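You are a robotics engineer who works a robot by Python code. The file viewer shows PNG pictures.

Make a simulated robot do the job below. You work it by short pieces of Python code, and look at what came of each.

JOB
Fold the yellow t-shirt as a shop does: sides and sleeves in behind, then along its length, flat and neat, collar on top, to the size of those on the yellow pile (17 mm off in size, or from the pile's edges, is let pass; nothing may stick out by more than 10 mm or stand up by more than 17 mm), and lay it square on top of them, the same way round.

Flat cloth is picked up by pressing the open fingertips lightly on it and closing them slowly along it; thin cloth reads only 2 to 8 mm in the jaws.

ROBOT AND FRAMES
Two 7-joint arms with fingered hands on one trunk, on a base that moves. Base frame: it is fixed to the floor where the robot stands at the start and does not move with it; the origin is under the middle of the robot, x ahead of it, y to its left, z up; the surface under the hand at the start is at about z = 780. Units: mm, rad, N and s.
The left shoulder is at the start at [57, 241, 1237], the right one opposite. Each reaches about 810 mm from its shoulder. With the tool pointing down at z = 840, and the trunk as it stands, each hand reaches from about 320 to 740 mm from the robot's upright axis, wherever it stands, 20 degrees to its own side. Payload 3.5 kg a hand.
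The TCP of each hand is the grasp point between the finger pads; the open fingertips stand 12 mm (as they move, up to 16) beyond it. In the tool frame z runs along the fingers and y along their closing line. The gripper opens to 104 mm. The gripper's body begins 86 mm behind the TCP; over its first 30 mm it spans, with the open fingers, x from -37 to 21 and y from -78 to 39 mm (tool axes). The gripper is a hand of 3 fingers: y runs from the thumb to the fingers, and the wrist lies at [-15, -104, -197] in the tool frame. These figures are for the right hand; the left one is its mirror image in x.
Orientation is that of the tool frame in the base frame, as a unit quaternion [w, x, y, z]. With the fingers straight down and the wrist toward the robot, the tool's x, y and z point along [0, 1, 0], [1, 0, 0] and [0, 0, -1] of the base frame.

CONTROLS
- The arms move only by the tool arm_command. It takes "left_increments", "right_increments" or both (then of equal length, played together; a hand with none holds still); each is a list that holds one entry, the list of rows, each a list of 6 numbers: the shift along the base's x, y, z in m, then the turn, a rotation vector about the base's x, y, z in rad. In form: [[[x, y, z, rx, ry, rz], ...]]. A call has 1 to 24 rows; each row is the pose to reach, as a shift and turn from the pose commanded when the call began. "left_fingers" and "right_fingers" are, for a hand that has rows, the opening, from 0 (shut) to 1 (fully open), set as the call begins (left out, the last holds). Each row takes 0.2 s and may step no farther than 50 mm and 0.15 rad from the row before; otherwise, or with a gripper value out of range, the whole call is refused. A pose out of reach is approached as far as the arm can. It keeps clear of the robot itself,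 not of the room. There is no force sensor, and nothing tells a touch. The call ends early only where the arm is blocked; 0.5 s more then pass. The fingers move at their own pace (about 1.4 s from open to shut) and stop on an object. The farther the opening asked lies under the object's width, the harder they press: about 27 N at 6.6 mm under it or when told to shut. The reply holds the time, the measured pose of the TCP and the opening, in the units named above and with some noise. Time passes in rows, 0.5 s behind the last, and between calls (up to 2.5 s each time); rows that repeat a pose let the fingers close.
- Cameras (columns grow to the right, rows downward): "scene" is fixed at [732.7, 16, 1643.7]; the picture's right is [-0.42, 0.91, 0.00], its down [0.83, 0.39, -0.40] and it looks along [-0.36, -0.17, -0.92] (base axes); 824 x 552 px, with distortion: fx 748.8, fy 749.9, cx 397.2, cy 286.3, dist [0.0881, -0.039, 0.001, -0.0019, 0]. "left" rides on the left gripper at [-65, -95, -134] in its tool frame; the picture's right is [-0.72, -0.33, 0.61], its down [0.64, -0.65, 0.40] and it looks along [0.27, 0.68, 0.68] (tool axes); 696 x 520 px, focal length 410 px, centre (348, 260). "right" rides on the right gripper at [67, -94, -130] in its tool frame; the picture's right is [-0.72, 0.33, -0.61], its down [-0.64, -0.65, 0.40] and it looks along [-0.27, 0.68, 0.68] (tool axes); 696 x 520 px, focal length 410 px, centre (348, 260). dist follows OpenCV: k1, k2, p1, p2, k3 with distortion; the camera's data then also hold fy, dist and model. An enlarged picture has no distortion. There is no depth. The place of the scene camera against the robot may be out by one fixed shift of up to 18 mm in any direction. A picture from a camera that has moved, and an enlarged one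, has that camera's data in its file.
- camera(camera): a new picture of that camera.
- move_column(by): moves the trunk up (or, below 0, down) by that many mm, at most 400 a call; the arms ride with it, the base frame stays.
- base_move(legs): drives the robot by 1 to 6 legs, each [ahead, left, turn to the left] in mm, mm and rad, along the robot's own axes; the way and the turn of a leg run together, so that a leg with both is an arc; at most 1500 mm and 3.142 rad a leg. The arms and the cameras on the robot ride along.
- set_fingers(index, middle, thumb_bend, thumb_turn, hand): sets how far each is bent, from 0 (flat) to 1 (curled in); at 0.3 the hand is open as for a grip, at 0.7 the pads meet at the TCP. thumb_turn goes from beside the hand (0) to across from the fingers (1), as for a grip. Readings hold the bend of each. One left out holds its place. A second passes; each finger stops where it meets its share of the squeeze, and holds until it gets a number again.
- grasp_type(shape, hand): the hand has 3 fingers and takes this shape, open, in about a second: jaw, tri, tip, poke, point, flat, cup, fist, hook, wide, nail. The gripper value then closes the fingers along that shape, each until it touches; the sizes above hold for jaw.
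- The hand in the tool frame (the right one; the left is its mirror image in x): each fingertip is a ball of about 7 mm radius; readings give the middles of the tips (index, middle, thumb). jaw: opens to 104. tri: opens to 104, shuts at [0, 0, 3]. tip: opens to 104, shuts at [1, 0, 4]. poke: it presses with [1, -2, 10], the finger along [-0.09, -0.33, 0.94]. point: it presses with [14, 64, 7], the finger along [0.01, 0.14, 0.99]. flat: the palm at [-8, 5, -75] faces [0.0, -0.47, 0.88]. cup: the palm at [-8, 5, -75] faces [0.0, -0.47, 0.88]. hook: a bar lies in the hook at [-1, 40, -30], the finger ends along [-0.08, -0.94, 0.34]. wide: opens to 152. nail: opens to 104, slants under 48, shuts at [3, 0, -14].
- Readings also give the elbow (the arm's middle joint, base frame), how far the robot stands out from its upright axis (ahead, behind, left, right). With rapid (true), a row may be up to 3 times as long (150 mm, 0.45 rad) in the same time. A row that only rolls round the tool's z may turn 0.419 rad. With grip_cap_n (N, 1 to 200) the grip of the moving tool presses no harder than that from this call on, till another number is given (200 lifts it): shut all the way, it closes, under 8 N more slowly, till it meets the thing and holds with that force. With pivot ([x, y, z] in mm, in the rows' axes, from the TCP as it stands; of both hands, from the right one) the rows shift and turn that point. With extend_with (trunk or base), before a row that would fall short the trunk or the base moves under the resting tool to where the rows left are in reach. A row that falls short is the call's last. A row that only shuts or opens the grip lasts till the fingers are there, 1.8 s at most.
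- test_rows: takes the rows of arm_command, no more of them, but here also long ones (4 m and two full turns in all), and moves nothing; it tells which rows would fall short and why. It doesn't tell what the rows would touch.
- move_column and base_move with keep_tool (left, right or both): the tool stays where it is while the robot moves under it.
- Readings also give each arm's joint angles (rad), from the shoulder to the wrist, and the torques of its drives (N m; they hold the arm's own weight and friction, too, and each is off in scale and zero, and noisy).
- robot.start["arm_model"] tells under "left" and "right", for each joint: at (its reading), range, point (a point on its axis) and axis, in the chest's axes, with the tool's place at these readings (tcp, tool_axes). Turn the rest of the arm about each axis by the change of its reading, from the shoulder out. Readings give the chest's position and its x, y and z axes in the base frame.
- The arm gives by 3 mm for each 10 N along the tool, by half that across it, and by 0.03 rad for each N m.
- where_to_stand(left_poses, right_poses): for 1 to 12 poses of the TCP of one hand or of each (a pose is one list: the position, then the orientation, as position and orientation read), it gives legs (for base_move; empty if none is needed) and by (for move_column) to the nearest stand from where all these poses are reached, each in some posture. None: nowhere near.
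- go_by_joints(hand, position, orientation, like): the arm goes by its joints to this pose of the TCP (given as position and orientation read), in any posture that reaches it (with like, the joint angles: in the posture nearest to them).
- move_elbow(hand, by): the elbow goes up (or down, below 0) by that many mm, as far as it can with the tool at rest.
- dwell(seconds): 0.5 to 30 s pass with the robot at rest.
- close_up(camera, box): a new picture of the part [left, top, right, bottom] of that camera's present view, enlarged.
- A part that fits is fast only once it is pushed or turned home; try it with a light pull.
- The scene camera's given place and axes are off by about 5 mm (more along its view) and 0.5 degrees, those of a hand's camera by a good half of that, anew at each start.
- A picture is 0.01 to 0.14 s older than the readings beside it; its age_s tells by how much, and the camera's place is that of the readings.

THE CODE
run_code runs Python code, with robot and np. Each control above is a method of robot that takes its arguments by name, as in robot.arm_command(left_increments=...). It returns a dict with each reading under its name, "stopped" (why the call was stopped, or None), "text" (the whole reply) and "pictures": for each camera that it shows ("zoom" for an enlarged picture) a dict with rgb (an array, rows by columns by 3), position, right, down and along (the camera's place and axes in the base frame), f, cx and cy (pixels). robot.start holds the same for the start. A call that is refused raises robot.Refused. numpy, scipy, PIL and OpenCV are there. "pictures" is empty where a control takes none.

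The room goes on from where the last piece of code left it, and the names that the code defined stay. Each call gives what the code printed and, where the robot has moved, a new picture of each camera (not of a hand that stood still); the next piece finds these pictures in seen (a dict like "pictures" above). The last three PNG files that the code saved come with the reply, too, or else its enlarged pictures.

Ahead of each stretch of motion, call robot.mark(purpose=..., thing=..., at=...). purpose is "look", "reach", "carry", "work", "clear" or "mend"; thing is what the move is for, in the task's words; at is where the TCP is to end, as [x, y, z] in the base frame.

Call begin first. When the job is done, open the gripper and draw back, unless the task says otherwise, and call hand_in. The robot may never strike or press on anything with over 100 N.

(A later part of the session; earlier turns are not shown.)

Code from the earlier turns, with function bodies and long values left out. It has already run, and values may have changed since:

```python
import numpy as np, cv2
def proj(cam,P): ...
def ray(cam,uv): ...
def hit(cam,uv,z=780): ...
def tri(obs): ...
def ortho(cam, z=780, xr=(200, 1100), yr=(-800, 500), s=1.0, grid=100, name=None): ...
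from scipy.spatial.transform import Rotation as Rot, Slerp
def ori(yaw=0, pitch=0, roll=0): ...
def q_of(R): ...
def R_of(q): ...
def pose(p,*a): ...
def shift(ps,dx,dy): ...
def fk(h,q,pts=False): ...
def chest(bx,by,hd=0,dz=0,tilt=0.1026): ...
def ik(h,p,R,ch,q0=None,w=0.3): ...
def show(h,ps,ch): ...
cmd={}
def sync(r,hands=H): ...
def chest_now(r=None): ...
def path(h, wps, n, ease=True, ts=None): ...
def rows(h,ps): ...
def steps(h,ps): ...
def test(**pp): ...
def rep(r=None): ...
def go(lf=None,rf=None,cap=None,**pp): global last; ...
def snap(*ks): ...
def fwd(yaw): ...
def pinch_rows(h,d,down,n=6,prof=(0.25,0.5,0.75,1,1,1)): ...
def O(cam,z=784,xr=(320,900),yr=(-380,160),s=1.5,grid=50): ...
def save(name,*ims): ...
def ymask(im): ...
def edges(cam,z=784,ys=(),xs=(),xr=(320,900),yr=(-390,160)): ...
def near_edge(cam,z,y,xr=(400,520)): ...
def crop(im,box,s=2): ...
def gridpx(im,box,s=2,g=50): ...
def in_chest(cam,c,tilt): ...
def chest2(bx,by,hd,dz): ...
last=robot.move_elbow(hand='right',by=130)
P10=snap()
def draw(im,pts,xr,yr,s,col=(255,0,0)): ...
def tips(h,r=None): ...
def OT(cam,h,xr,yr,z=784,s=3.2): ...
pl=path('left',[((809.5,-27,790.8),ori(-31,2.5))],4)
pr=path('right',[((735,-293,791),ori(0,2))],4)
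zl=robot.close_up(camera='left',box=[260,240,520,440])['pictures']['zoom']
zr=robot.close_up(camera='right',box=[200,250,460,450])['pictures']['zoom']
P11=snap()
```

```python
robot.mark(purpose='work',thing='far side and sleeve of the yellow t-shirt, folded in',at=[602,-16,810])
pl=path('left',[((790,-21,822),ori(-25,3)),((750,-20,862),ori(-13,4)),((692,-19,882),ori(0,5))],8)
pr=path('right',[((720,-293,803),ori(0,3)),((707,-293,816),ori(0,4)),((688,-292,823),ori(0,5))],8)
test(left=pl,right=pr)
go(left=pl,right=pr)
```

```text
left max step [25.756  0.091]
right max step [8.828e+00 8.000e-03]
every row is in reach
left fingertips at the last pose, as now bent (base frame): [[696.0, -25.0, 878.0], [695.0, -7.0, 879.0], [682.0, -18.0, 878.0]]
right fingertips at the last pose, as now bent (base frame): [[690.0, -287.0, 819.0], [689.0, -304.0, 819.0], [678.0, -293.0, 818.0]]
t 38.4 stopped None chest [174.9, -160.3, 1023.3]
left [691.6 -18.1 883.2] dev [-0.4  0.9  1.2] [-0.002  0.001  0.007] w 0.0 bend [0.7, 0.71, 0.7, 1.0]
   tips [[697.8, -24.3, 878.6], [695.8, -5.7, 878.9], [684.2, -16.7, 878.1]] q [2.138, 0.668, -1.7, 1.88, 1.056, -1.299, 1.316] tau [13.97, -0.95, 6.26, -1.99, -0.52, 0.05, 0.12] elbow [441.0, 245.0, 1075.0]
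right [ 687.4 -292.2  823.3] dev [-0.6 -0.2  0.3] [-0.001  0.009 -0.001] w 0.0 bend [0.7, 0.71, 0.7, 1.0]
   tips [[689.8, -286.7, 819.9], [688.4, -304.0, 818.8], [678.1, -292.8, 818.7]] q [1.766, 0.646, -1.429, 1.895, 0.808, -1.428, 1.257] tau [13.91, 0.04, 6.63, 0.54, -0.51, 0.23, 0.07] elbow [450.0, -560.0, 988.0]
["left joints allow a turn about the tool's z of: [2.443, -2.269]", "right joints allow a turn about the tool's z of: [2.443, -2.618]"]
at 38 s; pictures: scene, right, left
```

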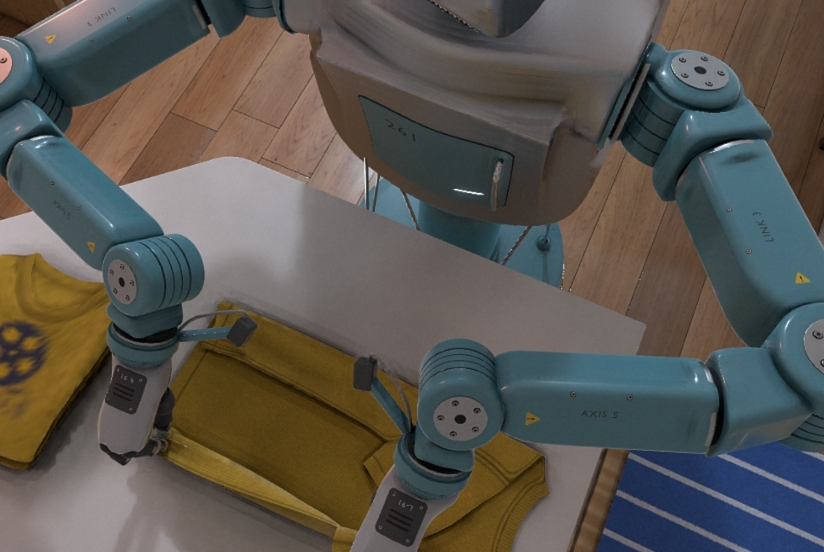

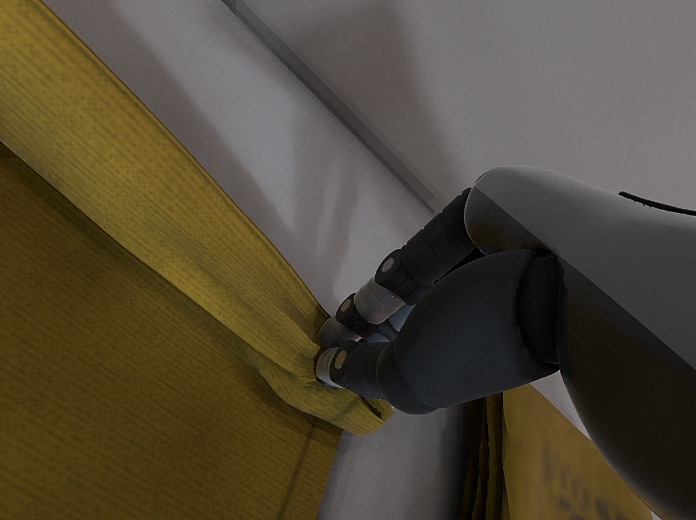

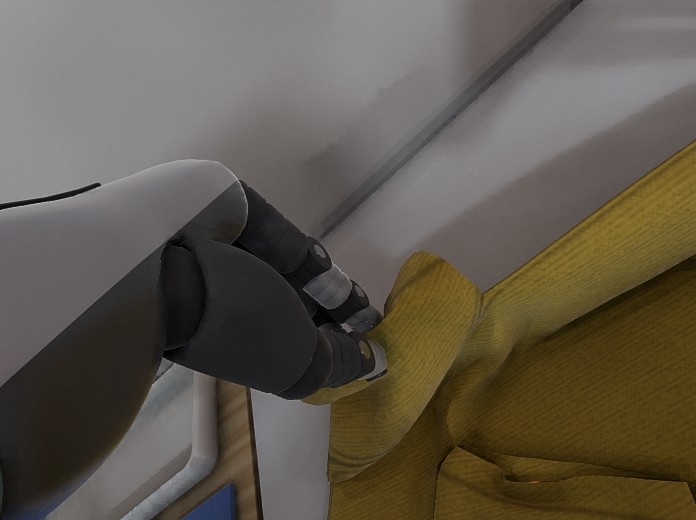

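```python
pl=path('left',[((645,-18,862),ori(13,8)),((615,-17,830),ori(24,10)),((604,-16,812),ori(28,10))],8)
pr=path('right',[((675,-292,817),ori(0,8)),((667,-292,810),ori(0,10)),((664,-292,805),ori(0,10))],8)
test(left=pl,right=pr)
go(left=pl,right=pr)
P12=snap()
save('a.png',O(P12['scene'],z=789,s=2.2,grid=20,xr=(460,800)))
save('b.png',O(P12['left'],z=791,s=1.8,grid=20,xr=(460,800)),O(P12['right'],z=791,s=1.8,grid=20,xr=(460,800)))
edges(P12['scene'],z=789,ys=(-315,-250,-200,-150,-100,-50,0,50,80),xs=(520,560,600))
```

```text
left max step [18.92   0.085]
right max step [5.038 0.018]
every row is in reach
left fingertips at the last pose, as now bent (base frame): [[611.0, -18.0, 808.0], [601.0, -3.0, 809.0], [596.0, -17.0, 807.0]]
right fingertips at the last pose, as now bent (base frame): [[666.0, -287.0, 802.0], [665.0, -304.0, 801.0], [654.0, -293.0, 800.0]]
t 41.0 stopped None chest [174.3, -160.3, 1024.4]
left [603.  -15.8 812.6] dev [-1.   0.2  0.6] [-0.001  0.002  0.003] w 0.0 bend [0.7, 0.71, 0.7, 1.0]
   tips [[611.6, -18.2, 808.5], [601.2, -2.7, 808.7], [596.2, -17.7, 806.9]] q [2.033, 0.518, -1.824, 2.18, 0.881, -1.81, 2.131] tau [13.29, -0.47, 5.47, -1.22, -0.5, -0.54, 0.13] elbow [467.0, 205.0, 1049.0]
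right [ 663.7 -292.2  805.3] dev [-0.3 -0.2  0.3] [0.    0.005 0.   ] w 0.0 bend [0.7, 0.71, 0.7, 1.0]
   tips [[666.4, -286.7, 802.1], [665.2, -304.0, 800.9], [654.9, -292.8, 799.8]] q [1.696, 0.696, -1.468, 2.059, 0.627, -1.447, 1.384] tau [11.89, 1.04, 6.32, 1.2, -0.59, 0.16, 0.07] elbow [439.0, -573.0, 972.0]
["left joints allow a turn about the tool's z of: [4.712, -1.047]", "right joints allow a turn about the tool's z of: [1.92, -3.84]"]
 y -315 x from 505.0 to 594.0 w 89.0
 y -250 x from 503.0 to 685.5 w 182.5
 y -200 x from 503.0 to 685.0 w 182.0
 y -150 x from 504.0 to 685.5 w 181.5
 y -100 x from 505.0 to 685.5 w 180.5
 y -50 x from 586.5 to 685.0 w 98.5
 y 0 x from 511.0 to 672.0 w 161.0
 y 50 x from 513.5 to 648.5 w 135.0
 y 80 x from 515.0 to 634.5 w 119.5
 x 520 y from -301.5 to 98.5 l 400.0
 x 560 y from -325.0 to 108.5 l 433.5
 x 600 y from -307.0 to 97.5 l 404.5
at 41 s; pictures: scene, right, left, a.png, b.png
```

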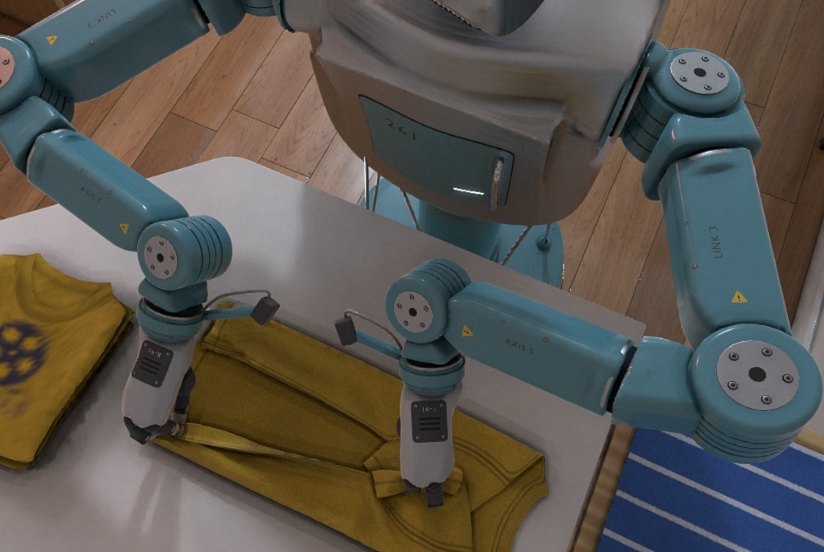

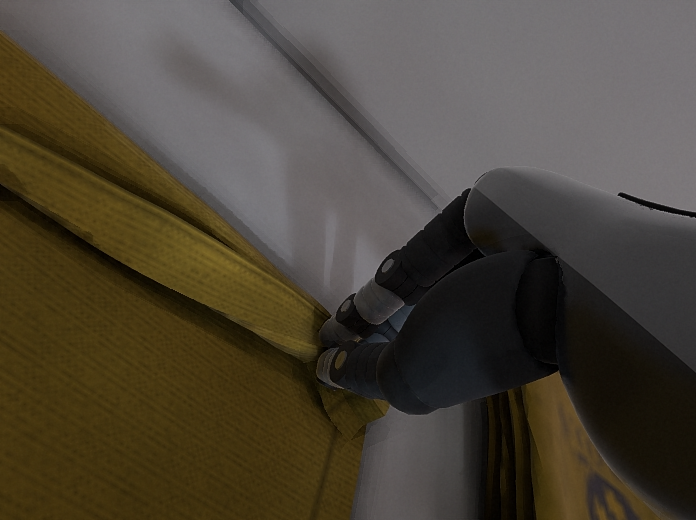

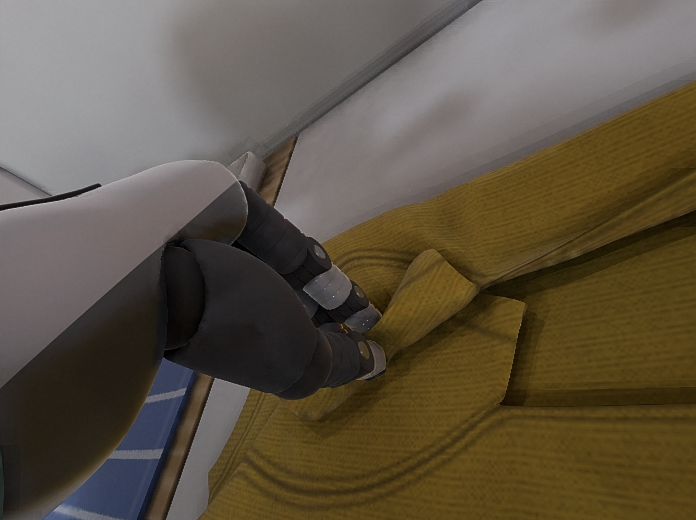

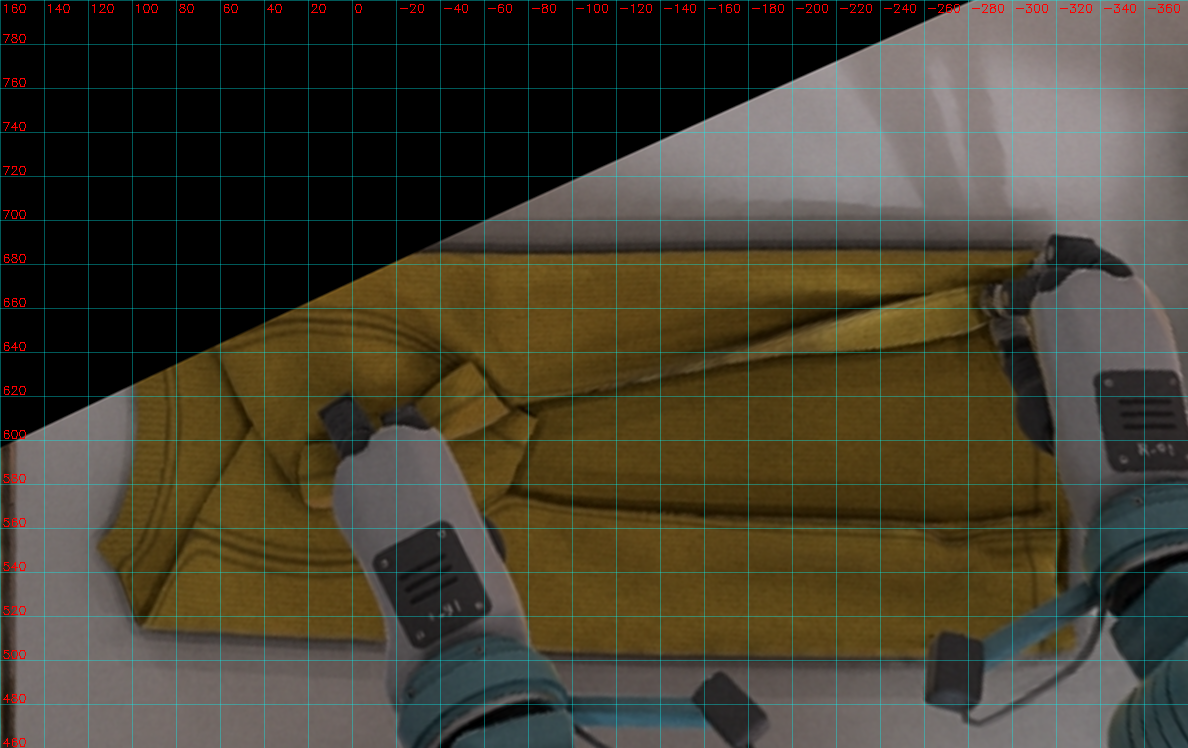

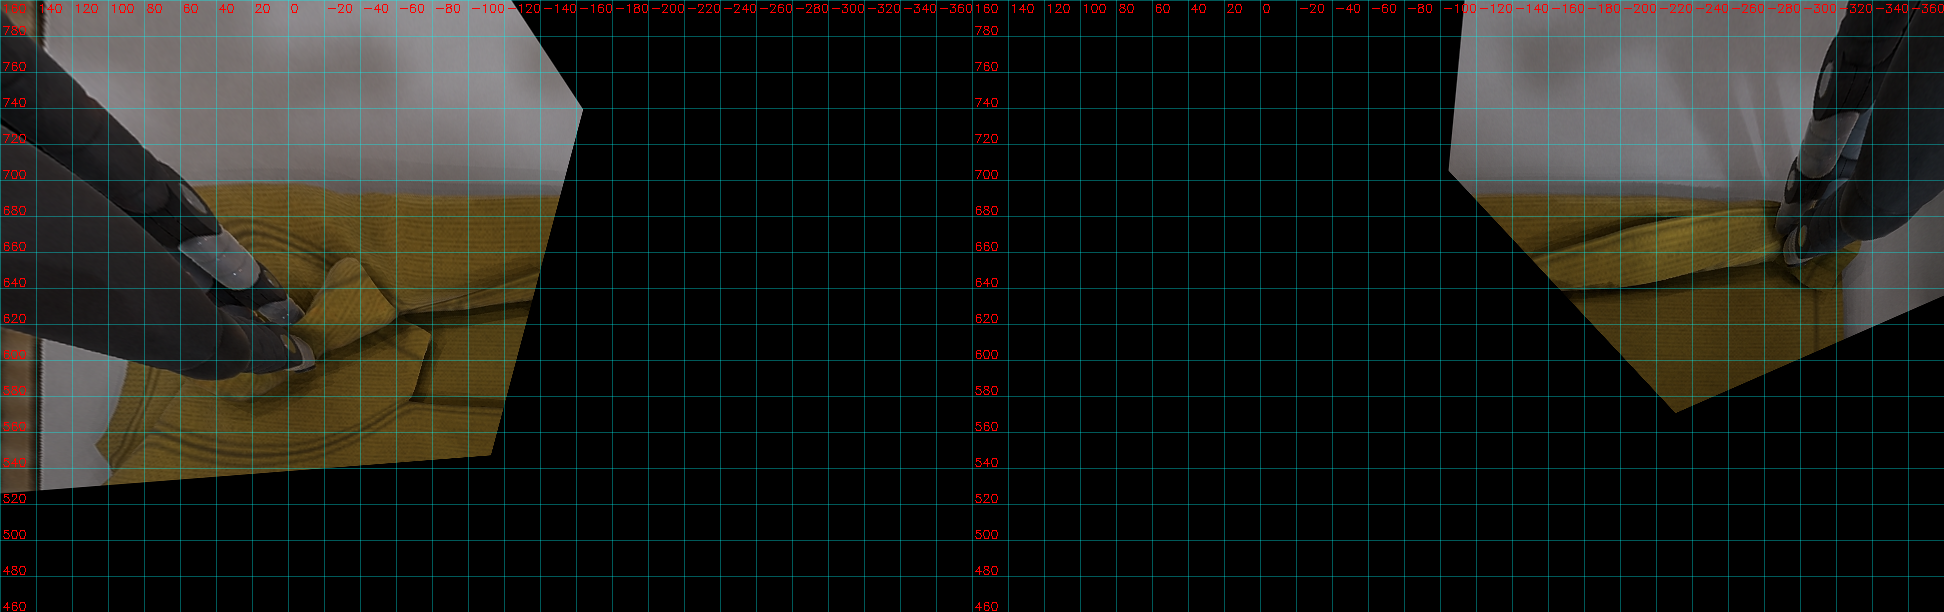

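```python
robot.mark(purpose='work',thing='far sleeve and side edge of the yellow t-shirt, let go and stroked flat',at=[512,-55,870])
up=np.array([0,0,1.])
p,R=cmd['left']; f=-fwd(24)
pl=[(p+f*a+up*b,ori(28,c)) for a,b,c in ((8,0,7),(17,0,3),(26,-1,0),(34,-1,-2),(43,-2,-2),(53,-3,-2),(63,-3,-2),(73,-3,-2),(83,-1,-2),(91,10,-1),(96,30,0),(98,50,0),(99,60,0))]
p,R=cmd['right']; f=-fwd(0)
pr=[(p+f*a+up*b,ori(0,c)) for a,b,c in ((8,0,7),(17,1,3),(26,1,0),(33,1,-2),(40,1,-2),(47,0,-2),(54,0,-2),(61,0,-2),(68,2,-2),(74,12,-1),(78,32,0),(80,54,0),(81,65,0))]
test(left=pl,right=pr)
go(left=pl,right=pr,lf=0.45,rf=0.45)
P13=snap()
save('a.png',O(P13['scene'],z=789,s=2.2,grid=20,xr=(460,800)))
save('b.png',O(P13['left'],z=791,s=1.8,grid=20,xr=(460,800)),O(P13['right'],z=791,s=1.8,grid=20,xr=(460,800)))
edges(P13['scene'],z=789,ys=(-315,-250,-200,-150,-100,-50,0,50,80),xs=(520,560,600,650,670))
```

```text
left max step [20.616  0.07 ]
right max step [22.091  0.07 ]
every row is in reach
left fingertips at the last pose, as now bent (base frame): [[520.0, -59.0, 867.0], [510.0, -43.0, 868.0], [504.0, -58.0, 868.0]]
right fingertips at the last pose, as now bent (base frame): [[584.0, -287.0, 866.0], [583.0, -304.0, 866.0], [572.0, -293.0, 866.0]]
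t 44.2 stopped None chest [174.3, -160.4, 1024.9]
left [512.5 -56.5 872.5] dev [-1.1 -0.2  0.5] [-0.004  0.     0.005] w 46.6 bend [0.52, 0.52, 0.52, 1.0]
   tips [[541.4, -47.4, 868.7], [534.3, -32.0, 868.0], [484.6, -71.9, 869.9]] q [2.361, 0.414, -1.785, 2.323, 1.415, -1.721, 2.347] tau [11.26, 0.48, 4.77, -2.58, -0.46, -0.54, 0.17] elbow [452.0, 176.0, 1143.0]
right [ 582.3 -292.5  869.9] dev [-0.7 -0.5 -0.1] [-0.003  0.     0.   ] w 46.4 bend [0.52, 0.52, 0.52, 1.0]
   tips [[613.3, -286.3, 866.3], [613.6, -303.2, 866.2], [549.9, -292.9, 867.2]] q [1.861, 0.724, -1.351, 2.246, 1.028, -1.682, 1.433] tau [11.97, -0.21, 6.29, -0.21, -0.48, 0.1, 0.07] elbow [438.0, -579.0, 1017.0]
["left joints allow a turn about the tool's z of: [5.061, -1.571]", "right joints allow a turn about the tool's z of: [2.269, -4.014]"]
 y -315 x from 505.5 to 678.5 w 173.0
 y -250 x from 503.5 to 684.0 w 180.5
 y -200 x from 503.5 to 684.5 w 181.0
 y -150 x from 504.0 to 686.0 w 182.0
 y -100 x from 504.5 to 685.0 w 180.5
 y -50 x from 510.5 to 685.0 w 174.5
 y 0 x from 511.0 to 672.0 w 161.0
 y 50 x from 513.5 to 648.5 w 135.0
 y 80 x from 515.0 to 634.5 w 119.5
 x 520 y from -320.0 to 98.5 l 418.5
 x 560 y from -324.5 to 108.5 l 433.0
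 x 600 y from -308.5 to 97.5 l 406.0
 x 650 y from -324.5 to 47.5 l 372.0
 x 670 y from -327.0 to 5.0 l 332.0
at 44 s; pictures: scene, right, left, a.png, b.png
```

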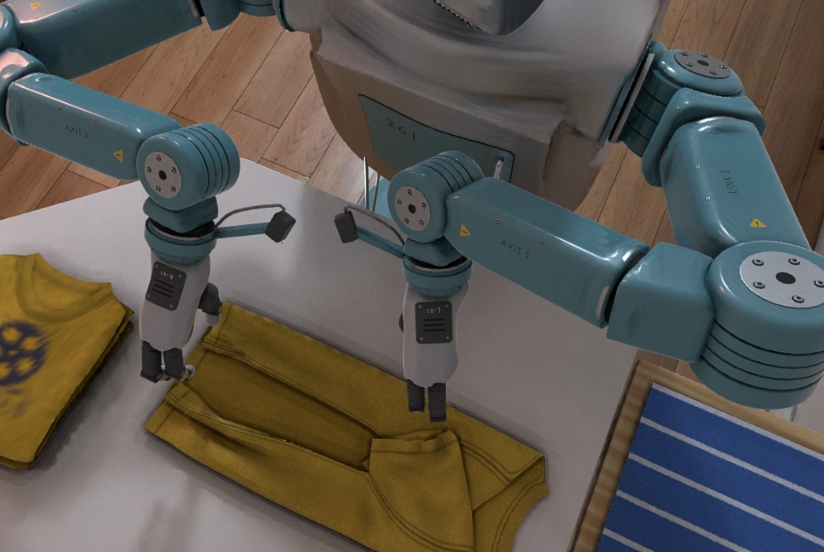

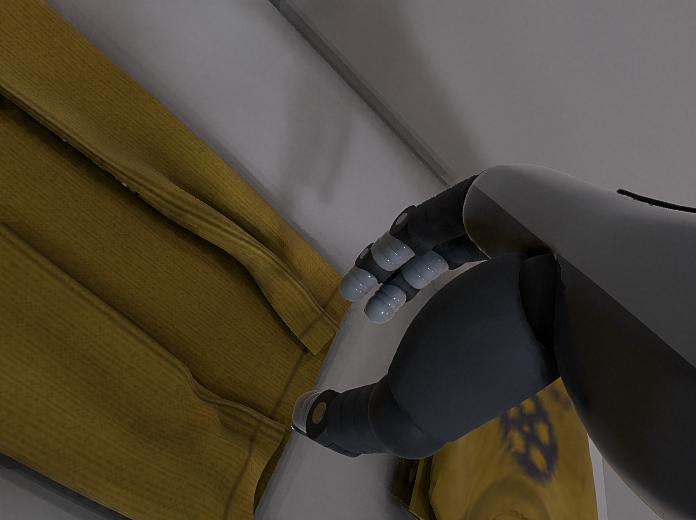

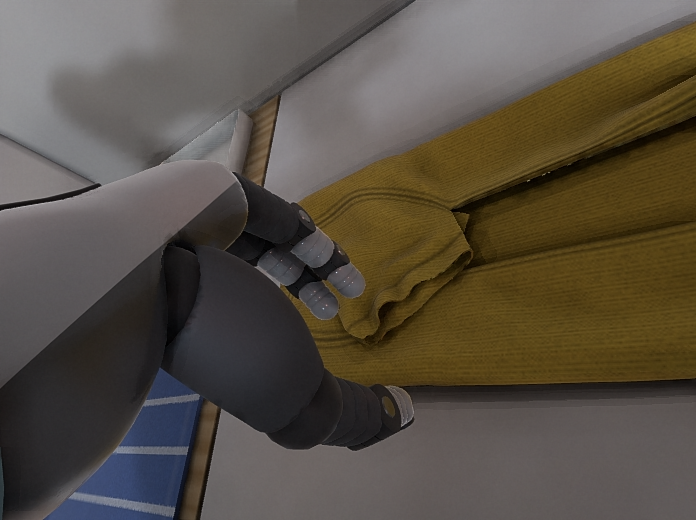

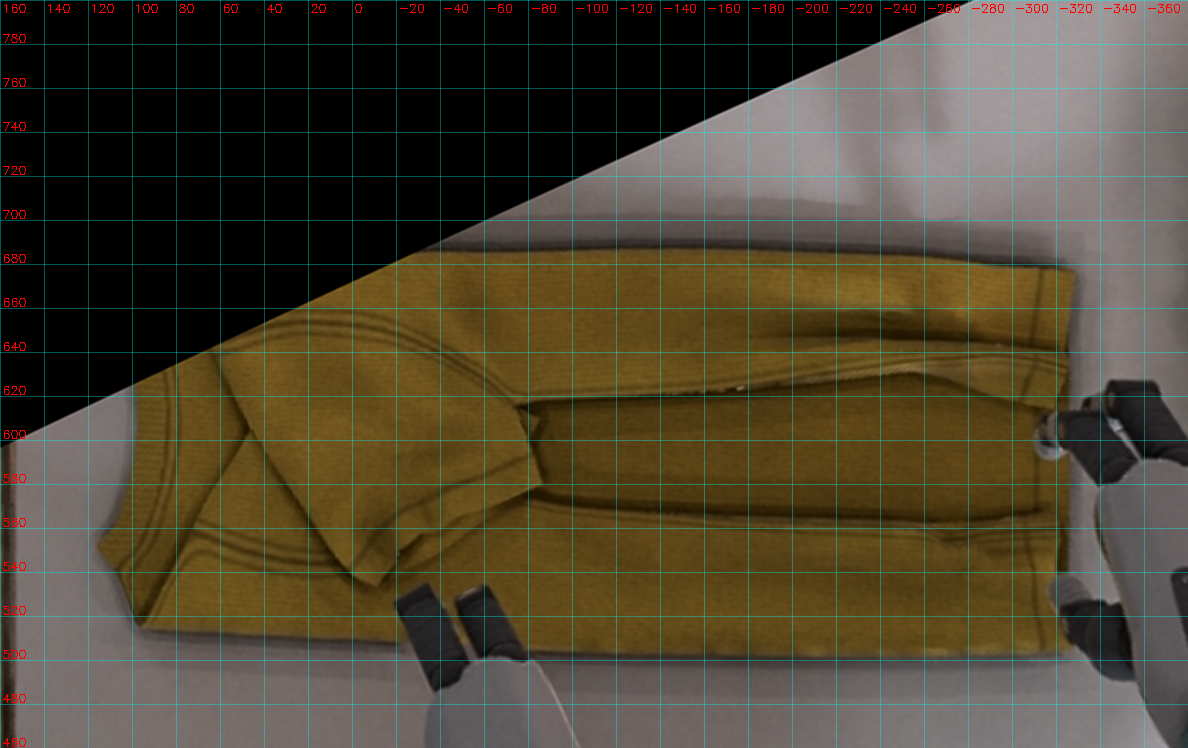

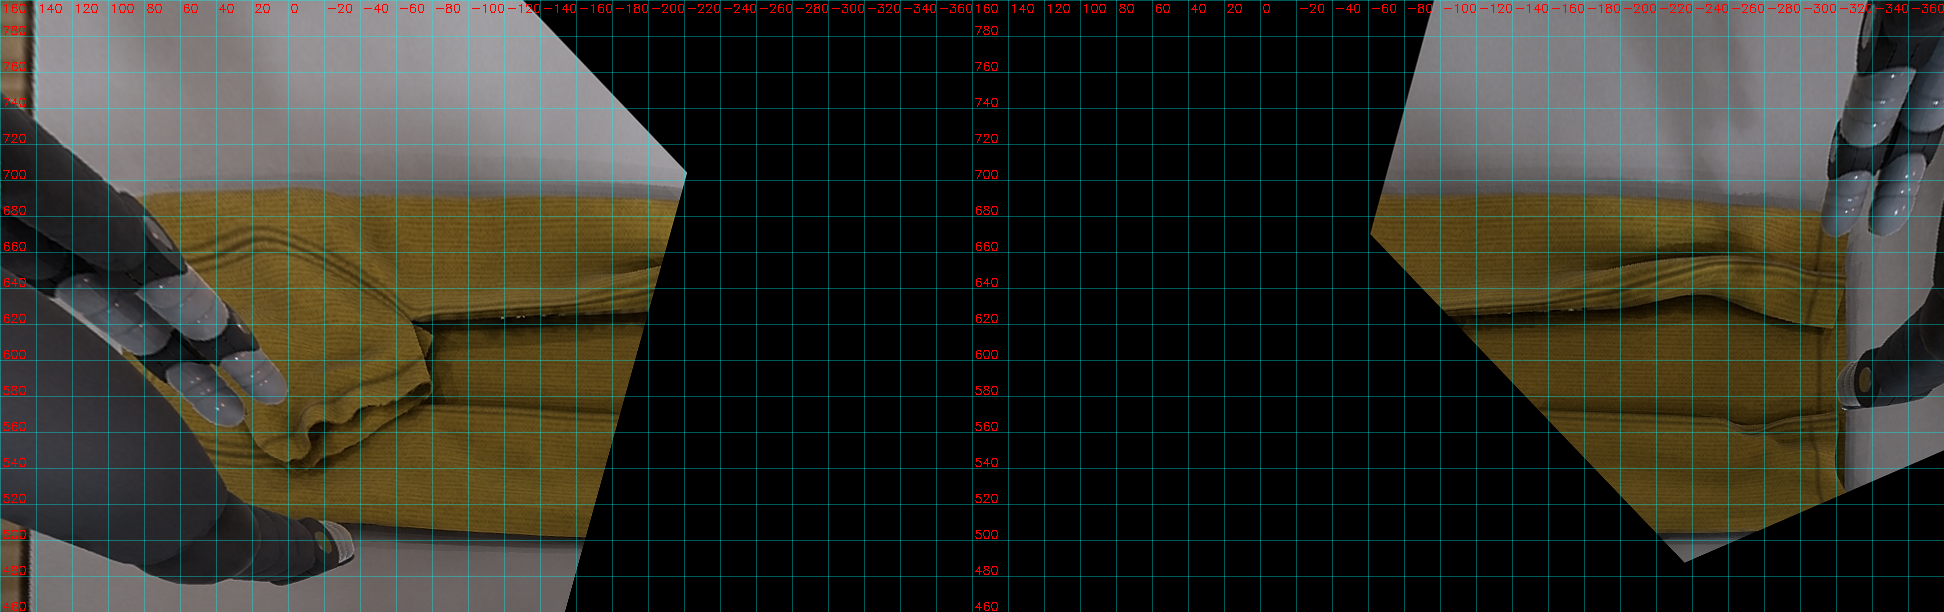

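```python
zs=robot.close_up(camera='scene',box=[130,290,390,500])['pictures']['zoom']
zr=robot.close_up(camera='right',box=[60,130,380,470])['pictures']['zoom']
zl=robot.close_up(camera='left',box=[320,100,640,400])['pictures']['zoom']
save('a.png',zs['rgb']); save('b.png',zr['rgb'],zl['rgb'])
ims=[]
for z in (795,803,811):
    ims.append(np.vstack([ortho(c,z=z,xr=(590,700),yr=(-340,-140),s=3,grid=20) for c in (zs,zr)]))
save('c.png',*ims)
```

```text
at 44 s; pictures: a.png, b.png, c.png
```

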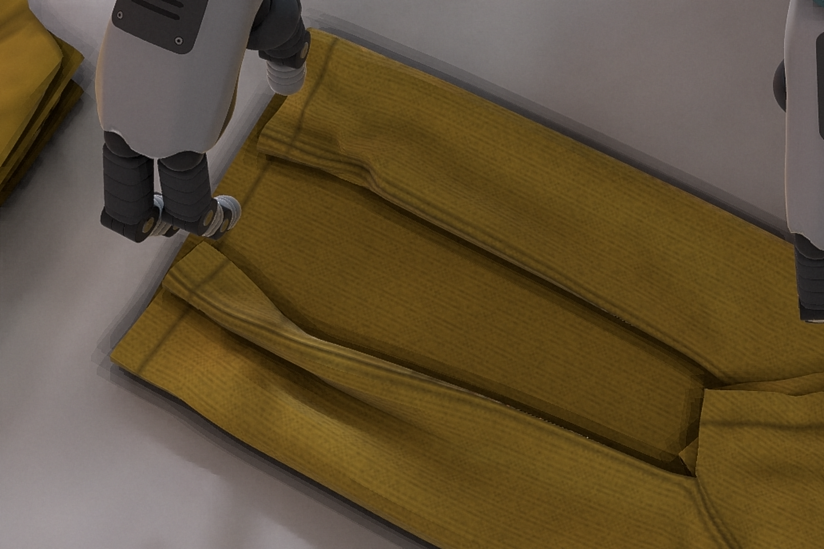

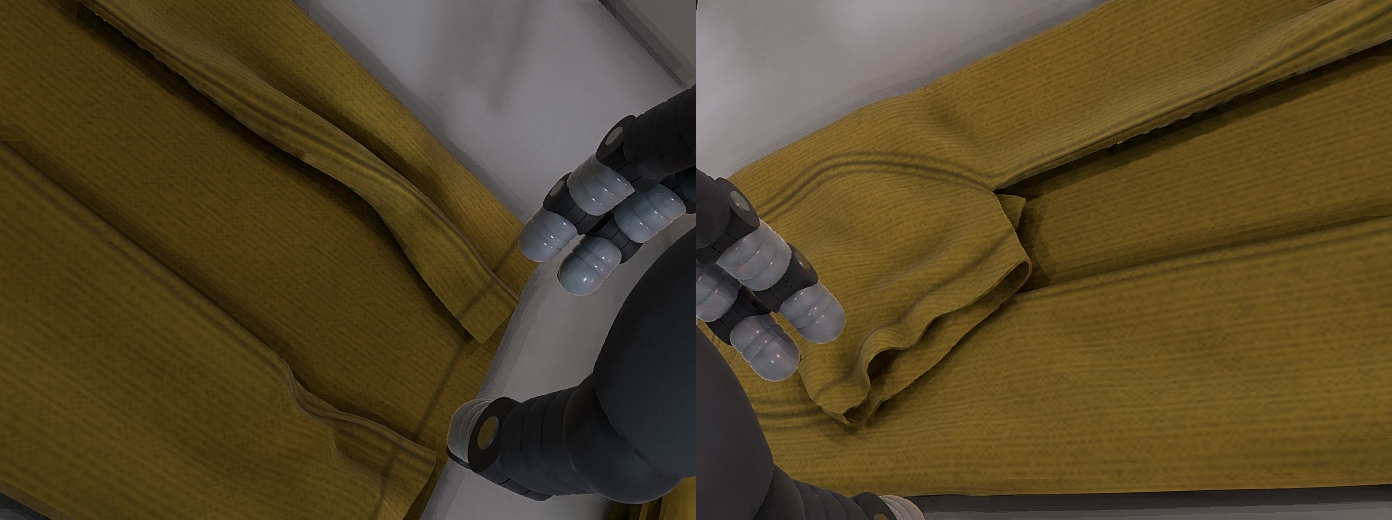

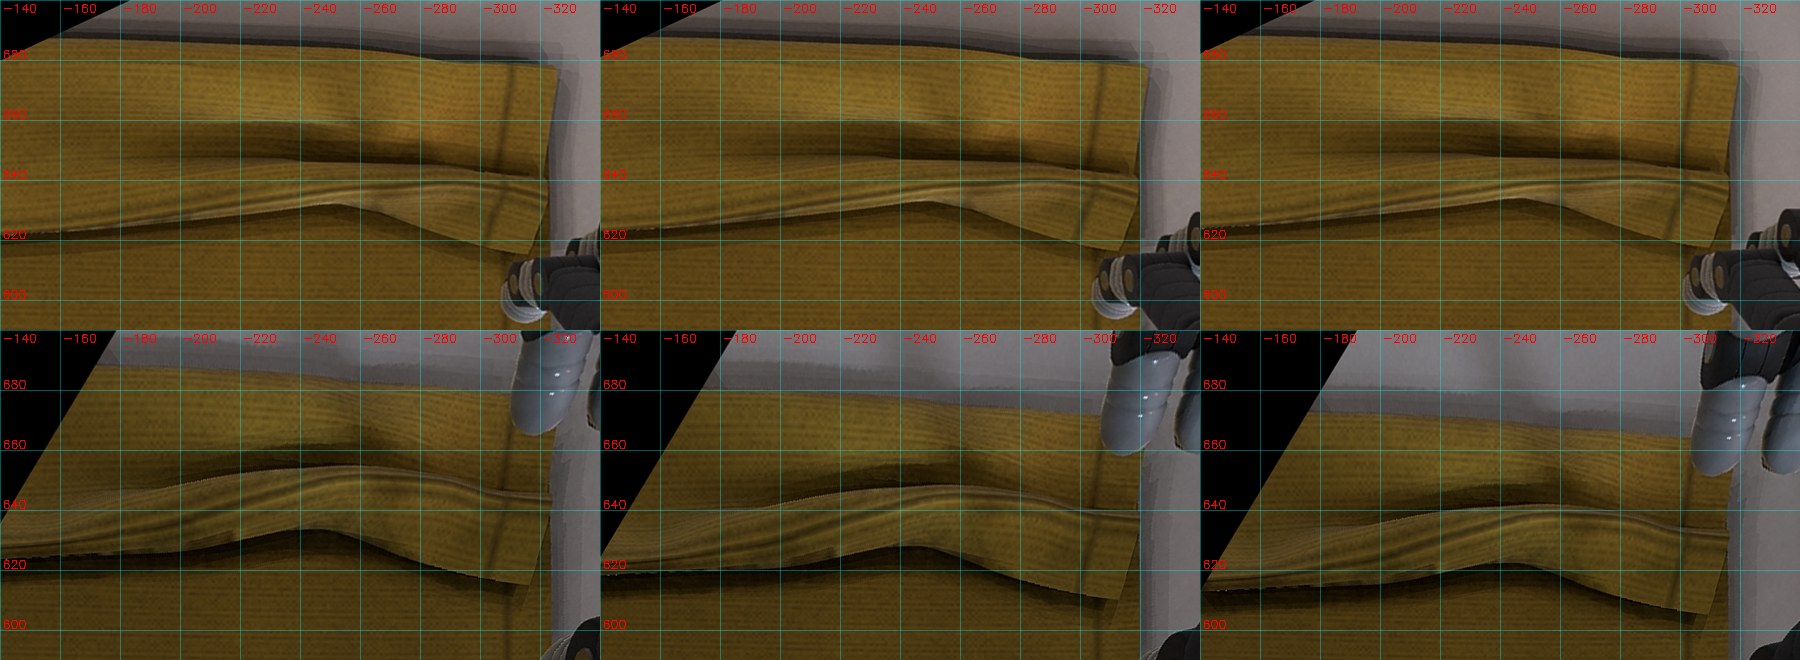

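```python
robot.mark(purpose='work',thing='far side edge of the yellow t-shirt, stroked flat',at=[578,-252,804])
pr=path('right',[((618,-262,852),ori(0,-4)),((627,-252,822),ori(0,-6)),((626,-252,807),ori(0,-6))],5)
R=ori(0,-6)
pr+=[(np.array(p,float),R) for p in ((620,-252,805.5),(611,-252,805),(601,-252,804.5),(591,-252,804),(582,-252,803.5),(575,-253,806),(574,-258,822),(582,-266,845),(592,-274,860))]
test(right=pr)
go(right=pr)
P14=snap()
zs=robot.close_up(camera='scene',box=[130,290,390,500])['pictures']['zoom']
save('a.png',zs['rgb'])
ims=[]
for z in (788,795,803):
    ims.append(np.vstack([ortho(c,z=z,xr=(590,700),yr=(-340,-140),s=3,grid=20) for c in (zs,P14['right'])]))
save('c.png',*ims)
```

```text
right max step [25.632  0.032]
every row is in reach
right fingertips at the last pose, as now bent (base frame): [[622.0, -268.0, 853.0], [622.0, -285.0, 853.0], [559.0, -274.0, 861.0]]
t 47.4 stopped None chest [174.6, -160.3, 1023.7]
left [512.4 -56.3 872.5] dev [-1.2 -0.   0.5] [-0.004  0.     0.005] w 46.6 bend [0.52, 0.52, 0.52, 1.0]
   tips [[541.3, -47.2, 868.7], [534.2, -31.8, 868.0], [484.5, -71.7, 869.9]] q [2.365, 0.414, -1.782, 2.325, 1.421, -1.724, 2.346] tau [11.66, 0.69, 4.57, -2.25, -0.49, -0.48, 0.16] elbow [453.0, 176.0, 1142.0]
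right [ 591.6 -274.5  860.8] dev [-0.4 -0.5  0.8] [-0.006 -0.    -0.001] w 46.4 bend [0.52, 0.52, 0.52, 1.0]
   tips [[622.1, -268.4, 853.9], [622.3, -285.3, 853.9], [559.1, -274.9, 861.5]] q [1.859, 0.637, -1.351, 2.105, 1.105, -1.684, 1.389] tau [12.41, -0.22, 6.21, -0.02, -0.58, 0.14, 0.09] elbow [453.0, -558.0, 1014.0]
["right joints allow a turn about the tool's z of: [2.269, -3.84]"]
at 47 s; pictures: scene, right, a.png, c.png
```

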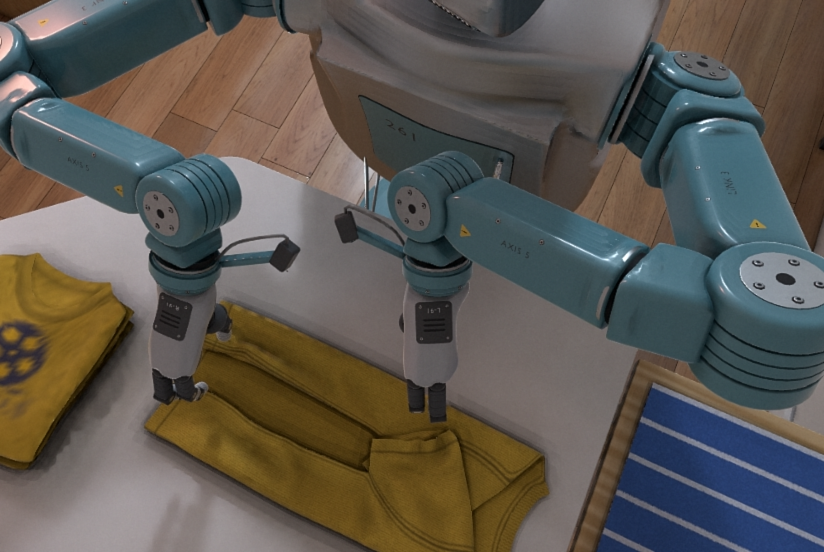

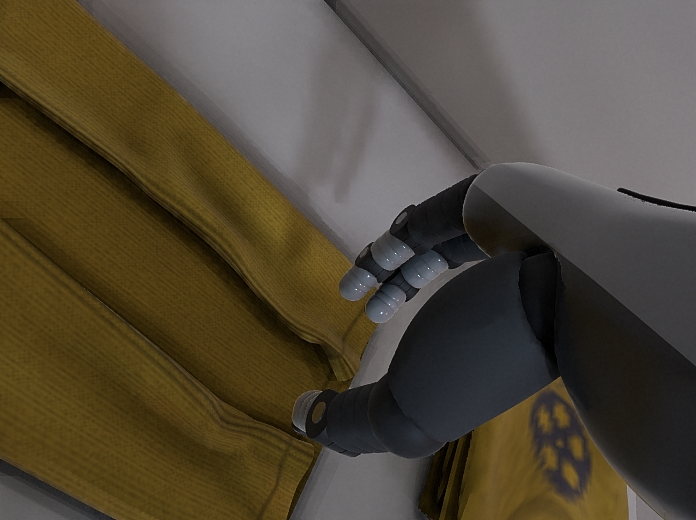

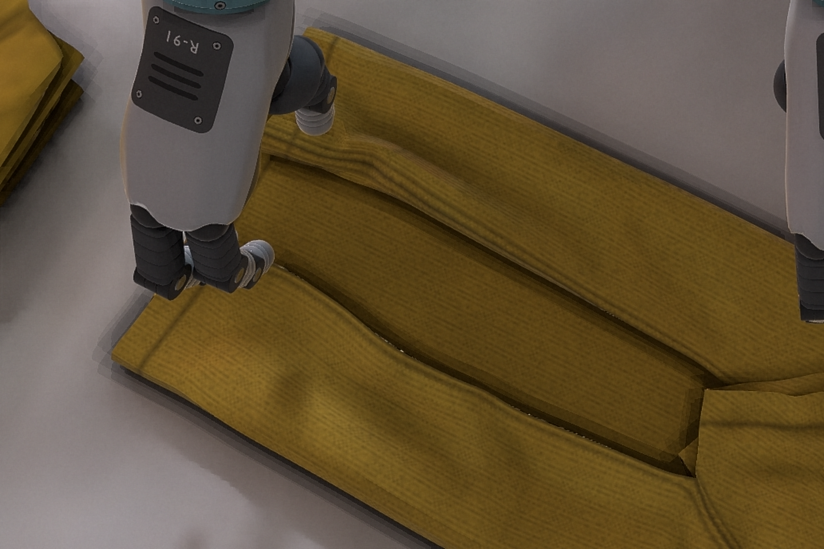

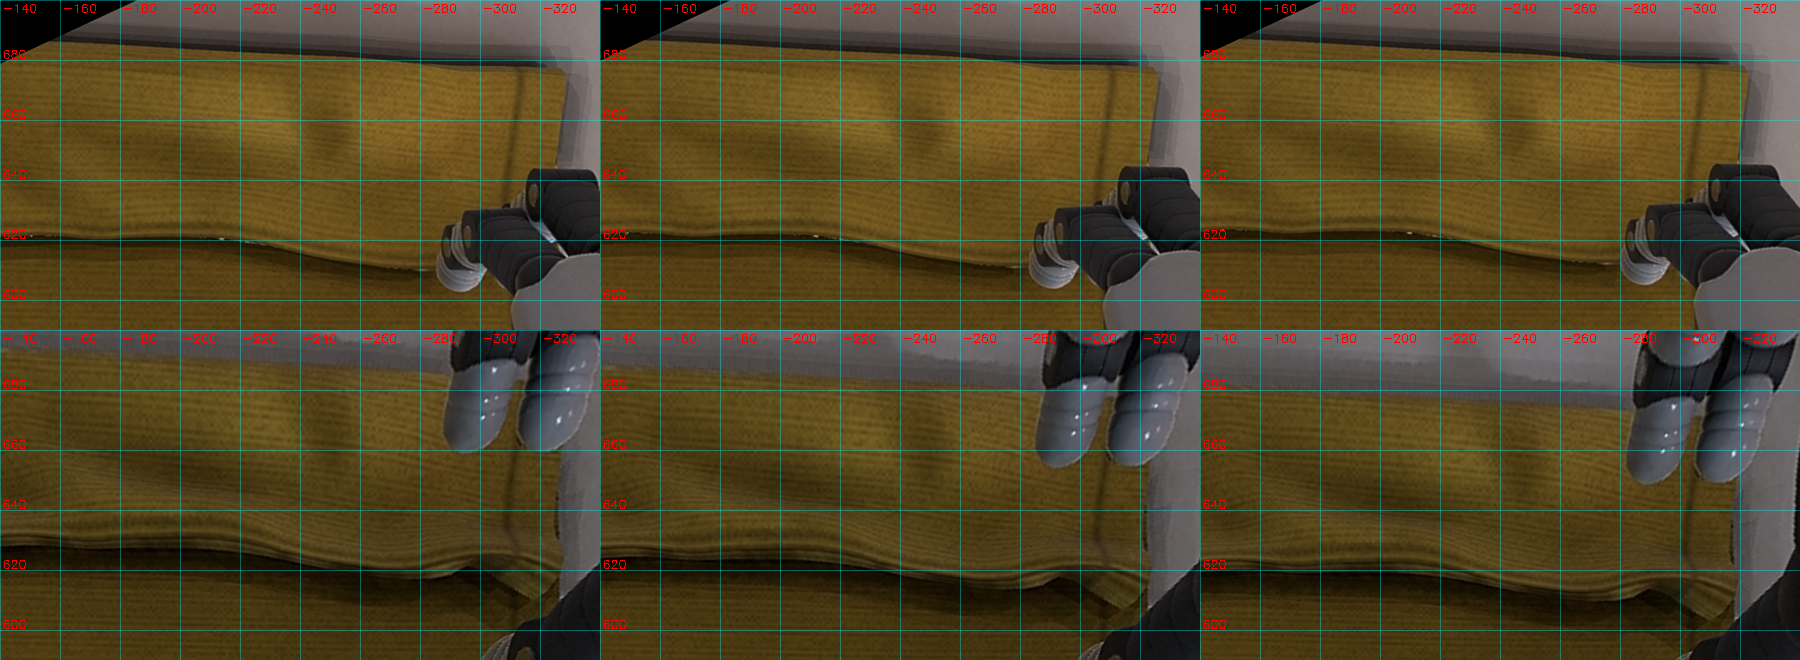

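```python
def chest2(bx,by,hd,dz):
    dzs=[-215,-100,-45,0]; tilt=np.interp(dz,dzs,[0.3187,0.188,0.137,0.1026]); off=np.interp(dz,dzs,[113.3,66.5,48.6,37])
    Rz=Rot.from_euler('z',hd,degrees=True).as_matrix()
    return np.array([bx,by,1239+dz])+Rz@np.array([off,0,0]), Rz@Rot.from_euler('y',tilt).as_matrix()
hemL=[pose((528,-308,794),-85),pose((530,-230,920),-85),pose((532,-110,955),-85),pose((535,55,812),-85),pose((537,120,812),-85)]
hemR=[pose((655,-308,794),85),pose((660,-230,920),85),pose((662,-110,955),85),pose((665,55,812),85),pose((665,120,812),85)]
carL=[pose((535,85,794),75),pose((535,0,950),70,20),pose((535,-90,1060),60,40)]
carR=[pose((668,85,794),100),pose((668,0,950),95,20),pose((668,-90,1060),85,40)]
for st in ((66,-140,22,-215),(66,-150,28,-170),(66,-110,18,-180)):
    print(st); ch=chest2(*st)
    show('left',hemL+carL,ch); show('right',hemR+carR,ch)
```

```text
(66, -140, 22, -215)
   left [ 528. -308.  794.] err 35.7 [ 1.75 -0.4  -1.57  1.24  1.58 -0.83 -0.27] elbow [397.  98. 980.] d_sw 506
   left [ 530. -230.  920.] err 0.0 [ 2.06 -0.35 -1.4   1.16  1.89 -1.13 -0.37] elbow [ 397.  113. 1068.] d_sw 517
   left [ 532. -110.  955.] err 0.0 [ 2.02 -0.02 -1.28  1.41  1.91 -1.28 -0.41] elbow [ 386.  214. 1066.] d_sw 480
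   left [535.  55. 812.] err 0.0 [ 1.67  0.42 -1.29  1.61  1.8  -1.28 -0.75] elbow [323. 329. 962.] d_sw 443
   left [537. 120. 812.] err 0.0 [ 1.67  0.54 -1.27  1.55  1.88 -1.34 -0.91] elbow [298. 354. 965.] d_sw 454
   left [535.  85. 794.] err 0.0 [ 2.2   0.01 -1.98  1.73  1.49 -1.68  2.58] elbow [ 377.  218. 1100.] d_sw 421
   left [535.   0. 950.] err 0.0 [ 2.6  -0.37 -1.87  1.47  1.71 -1.94  2.41] elbow [ 344.   86. 1189.] d_sw 469
   left [ 535.  -90. 1060.] err 50.3 [ 2.83 -0.4  -1.66  1.49  1.49 -2.01  2.17] elbow [ 300.   58. 1232.] d_sw 465
   right [ 655. -308.  794.] err 0.0 [ 0.63  1.4  -0.27  1.85  1.9  -1.21 -0.85] elbow [ 431. -571.  971.] d_sw 396
   right [ 660. -230.  920.] err 0.0 [ 1.75  1.26 -1.07  1.83  1.94 -1.37 -0.51] elbow [ 491. -529. 1015.] d_sw 400
   right [ 662. -110.  955.] err 0.0 [ 1.93  0.91 -1.18  1.72  1.83 -1.36 -0.25] elbow [ 552. -443. 1038.] d_sw 423
   right [665.  55. 812.] err 0.0 [ 1.66  0.46 -1.24  1.45  1.44 -1.13 -0.17] elbow [ 577. -310.  962.] d_sw 472
   right [665. 120. 812.] err 0.0 [ 1.7   0.24 -1.27  1.2   1.43 -1.11 -0.21] elbow [ 570. -243.  970.] d_sw 511
   right [668.  85. 794.] err 0.0 [ 1.65  0.29 -1.21  1.15  1.59 -1.19 -0.61] elbow [ 571. -260.  956.] d_sw 518
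   right [668.   0. 950.] err 0.0 [ 1.62  0.66 -0.87  1.57  1.78 -1.2  -0.47] elbow [ 571. -376.  968.] d_sw 452
   right [ 668.  -90. 1060.] err 0.0 [ 1.38  0.84 -0.34  1.8   1.82 -1.16 -0.33] elbow [ 541. -442.  939.] d_sw 407
(66, -150, 28, -170)
   left [ 528. -308.  794.] err 59.6 [ 1.5  -0.4  -1.57  1.22  1.45 -0.79 -0.41] elbow [344. 107. 976.] d_sw 508
   left [ 530. -230.  920.] err 13.1 [ 2.   -0.4  -1.57  1.11  2.05 -0.96 -0.55] elbow [ 354.  112. 1106.] d_sw 524
   left [ 532. -110.  955.] err 0.0 [ 1.91 -0.15 -1.34  1.23  1.92 -1.26 -0.6 ] elbow [ 347.  190. 1090.] d_sw 507
   left [535.  55. 812.] err 0.0 [ 1.56  0.22 -1.32  1.33  1.78 -1.29 -0.96] elbow [292. 287. 988.] d_sw 492
   left [537. 120. 812.] err 0.0 [ 1.57  0.31 -1.3   1.25  1.84 -1.36 -1.12] elbow [276. 309. 992.] d_sw 504
   left [535.  85. 794.] err 0.0 [ 1.94 -0.1  -1.92  1.5   1.27 -1.71  2.43] elbow [ 343.  206. 1083.] d_sw 463
   left [535.   0. 950.] err 8.8 [ 2.27 -0.4  -1.78  1.41  1.38 -2.01  2.36] elbow [ 338.  104. 1170.] d_sw 480
   left [ 535.  -90. 1060.] err 67.0 [ 2.55 -0.4  -1.61  1.57  1.24 -2.01  2.19] elbow [ 300.   83. 1238.] d_sw 452
   right [ 655. -308.  794.] err 0.0 [ 0.01  1.3   0.25  1.82  1.81 -1.19 -0.91] elbow [ 425. -563.  986.] d_sw 402
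   right [ 660. -230.  920.] err 0.0 [-0.29  1.78  0.6   1.87  2.15 -1.02 -0.7 ] elbow [ 472. -537. 1119.] d_sw 391
   right [ 662. -110.  955.] err 0.0 [-0.61  2.12  0.95  1.79  2.17 -0.9  -0.46] elbow [ 525. -456. 1164.] d_sw 409
   right [665.  55. 812.] err 5.0 [-1.15  2.57  1.15  1.49  1.87 -0.6  -0.22] elbow [ 581. -309. 1092.] d_sw 466
   right [665. 120. 812.] err 52.7 [-1.15  2.57  1.15  1.56  1.71 -0.45 -0.04] elbow [ 581. -309. 1093.] d_sw 453
   right [668.  85. 794.] err 41.2 [-1.15  2.57  1.09  1.47  2.17 -0.51 -0.7 ] elbow [ 582. -310. 1091.] d_sw 469
   right [668.   0. 950.] err 0.0 [-0.96  2.25  1.19  1.61  2.51 -0.66 -0.9 ] elbow [ 560. -406. 1125.] d_sw 444
   right [ 668.  -90. 1060.] err 0.0 [-0.73  1.83  1.16  1.86  2.7  -0.57 -0.98] elbow [ 495. -517. 1110.] d_sw 394
(66, -110, 18, -180)
   left [ 528. -308.  794.] err 36.8 [ 1.6  -0.4  -1.57  1.16  1.47 -0.82 -0.28] elbow [394.  98. 987.] d_sw 517
   left [ 530. -230.  920.] err 0.0 [ 1.93 -0.34 -1.43  1.15  1.8  -1.09 -0.34] elbow [ 404.  119. 1079.] d_sw 519
   left [ 532. -110.  955.] err 0.0 [ 1.91  0.02 -1.32  1.45  1.83 -1.22 -0.36] elbow [ 398.  226. 1080.] d_sw 473
   left [535.  55. 812.] err 0.0 [ 1.54  0.45 -1.29  1.63  1.71 -1.22 -0.72] elbow [330. 341. 975.] d_sw 439
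   left [537. 120. 812.] err 0.0 [ 1.53  0.58 -1.26  1.59  1.79 -1.28 -0.88] elbow [305. 369. 979.] d_sw 447
   left [535.  85. 794.] err 0.0 [ 2.06  0.   -2.    1.69  1.43 -1.69  2.65] elbow [ 395.  224. 1106.] d_sw 428
   left [535.   0. 950.] err 0.0 [ 2.47 -0.4  -1.93  1.44  1.7  -1.94  2.49] elbow [ 361.   89. 1201.] d_sw 474
   left [ 535.  -90. 1060.] err 59.9 [ 2.7  -0.4  -1.71  1.51  1.47 -2.01  2.26] elbow [ 319.   74. 1251.] d_sw 461
   right [ 655. -308.  794.] err 0.0 [ 0.91  1.28 -0.64  1.69  1.86 -1.22 -0.96] elbow [ 416. -548.  985.] d_sw 428
   right [ 660. -230.  920.] err 0.0 [ 1.64  1.18 -1.09  1.74  1.91 -1.34 -0.63] elbow [ 467. -516. 1037.] d_sw 419
   right [ 662. -110.  955.] err 0.0 [ 1.81  0.86 -1.19  1.65  1.81 -1.32 -0.37] elbow [ 525. -436. 1056.] d_sw 435
   right [665.  55. 812.] err 0.0 [ 1.55  0.38 -1.23  1.34  1.43 -1.1  -0.31] elbow [ 546. -299.  977.] d_sw 490
   right [665. 120. 812.] err 0.0 [ 1.6   0.16 -1.26  1.09  1.44 -1.07 -0.35] elbow [ 540. -232.  987.] d_sw 526
   right [668.  85. 794.] err 0.0 [ 1.56  0.2  -1.2   1.01  1.59 -1.18 -0.76] elbow [ 540. -244.  976.] d_sw 536
   right [668.   0. 950.] err 0.0 [ 1.52  0.59 -0.87  1.48  1.78 -1.2  -0.61] elbow [ 541. -365.  985.] d_sw 468
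   right [ 668.  -90. 1060.] err 0.0 [ 1.27  0.76 -0.34  1.72  1.84 -1.18 -0.48] elbow [ 509. -430.  953.] d_sw 422
at 47 s; pictures: none, as the robot has not moved
```

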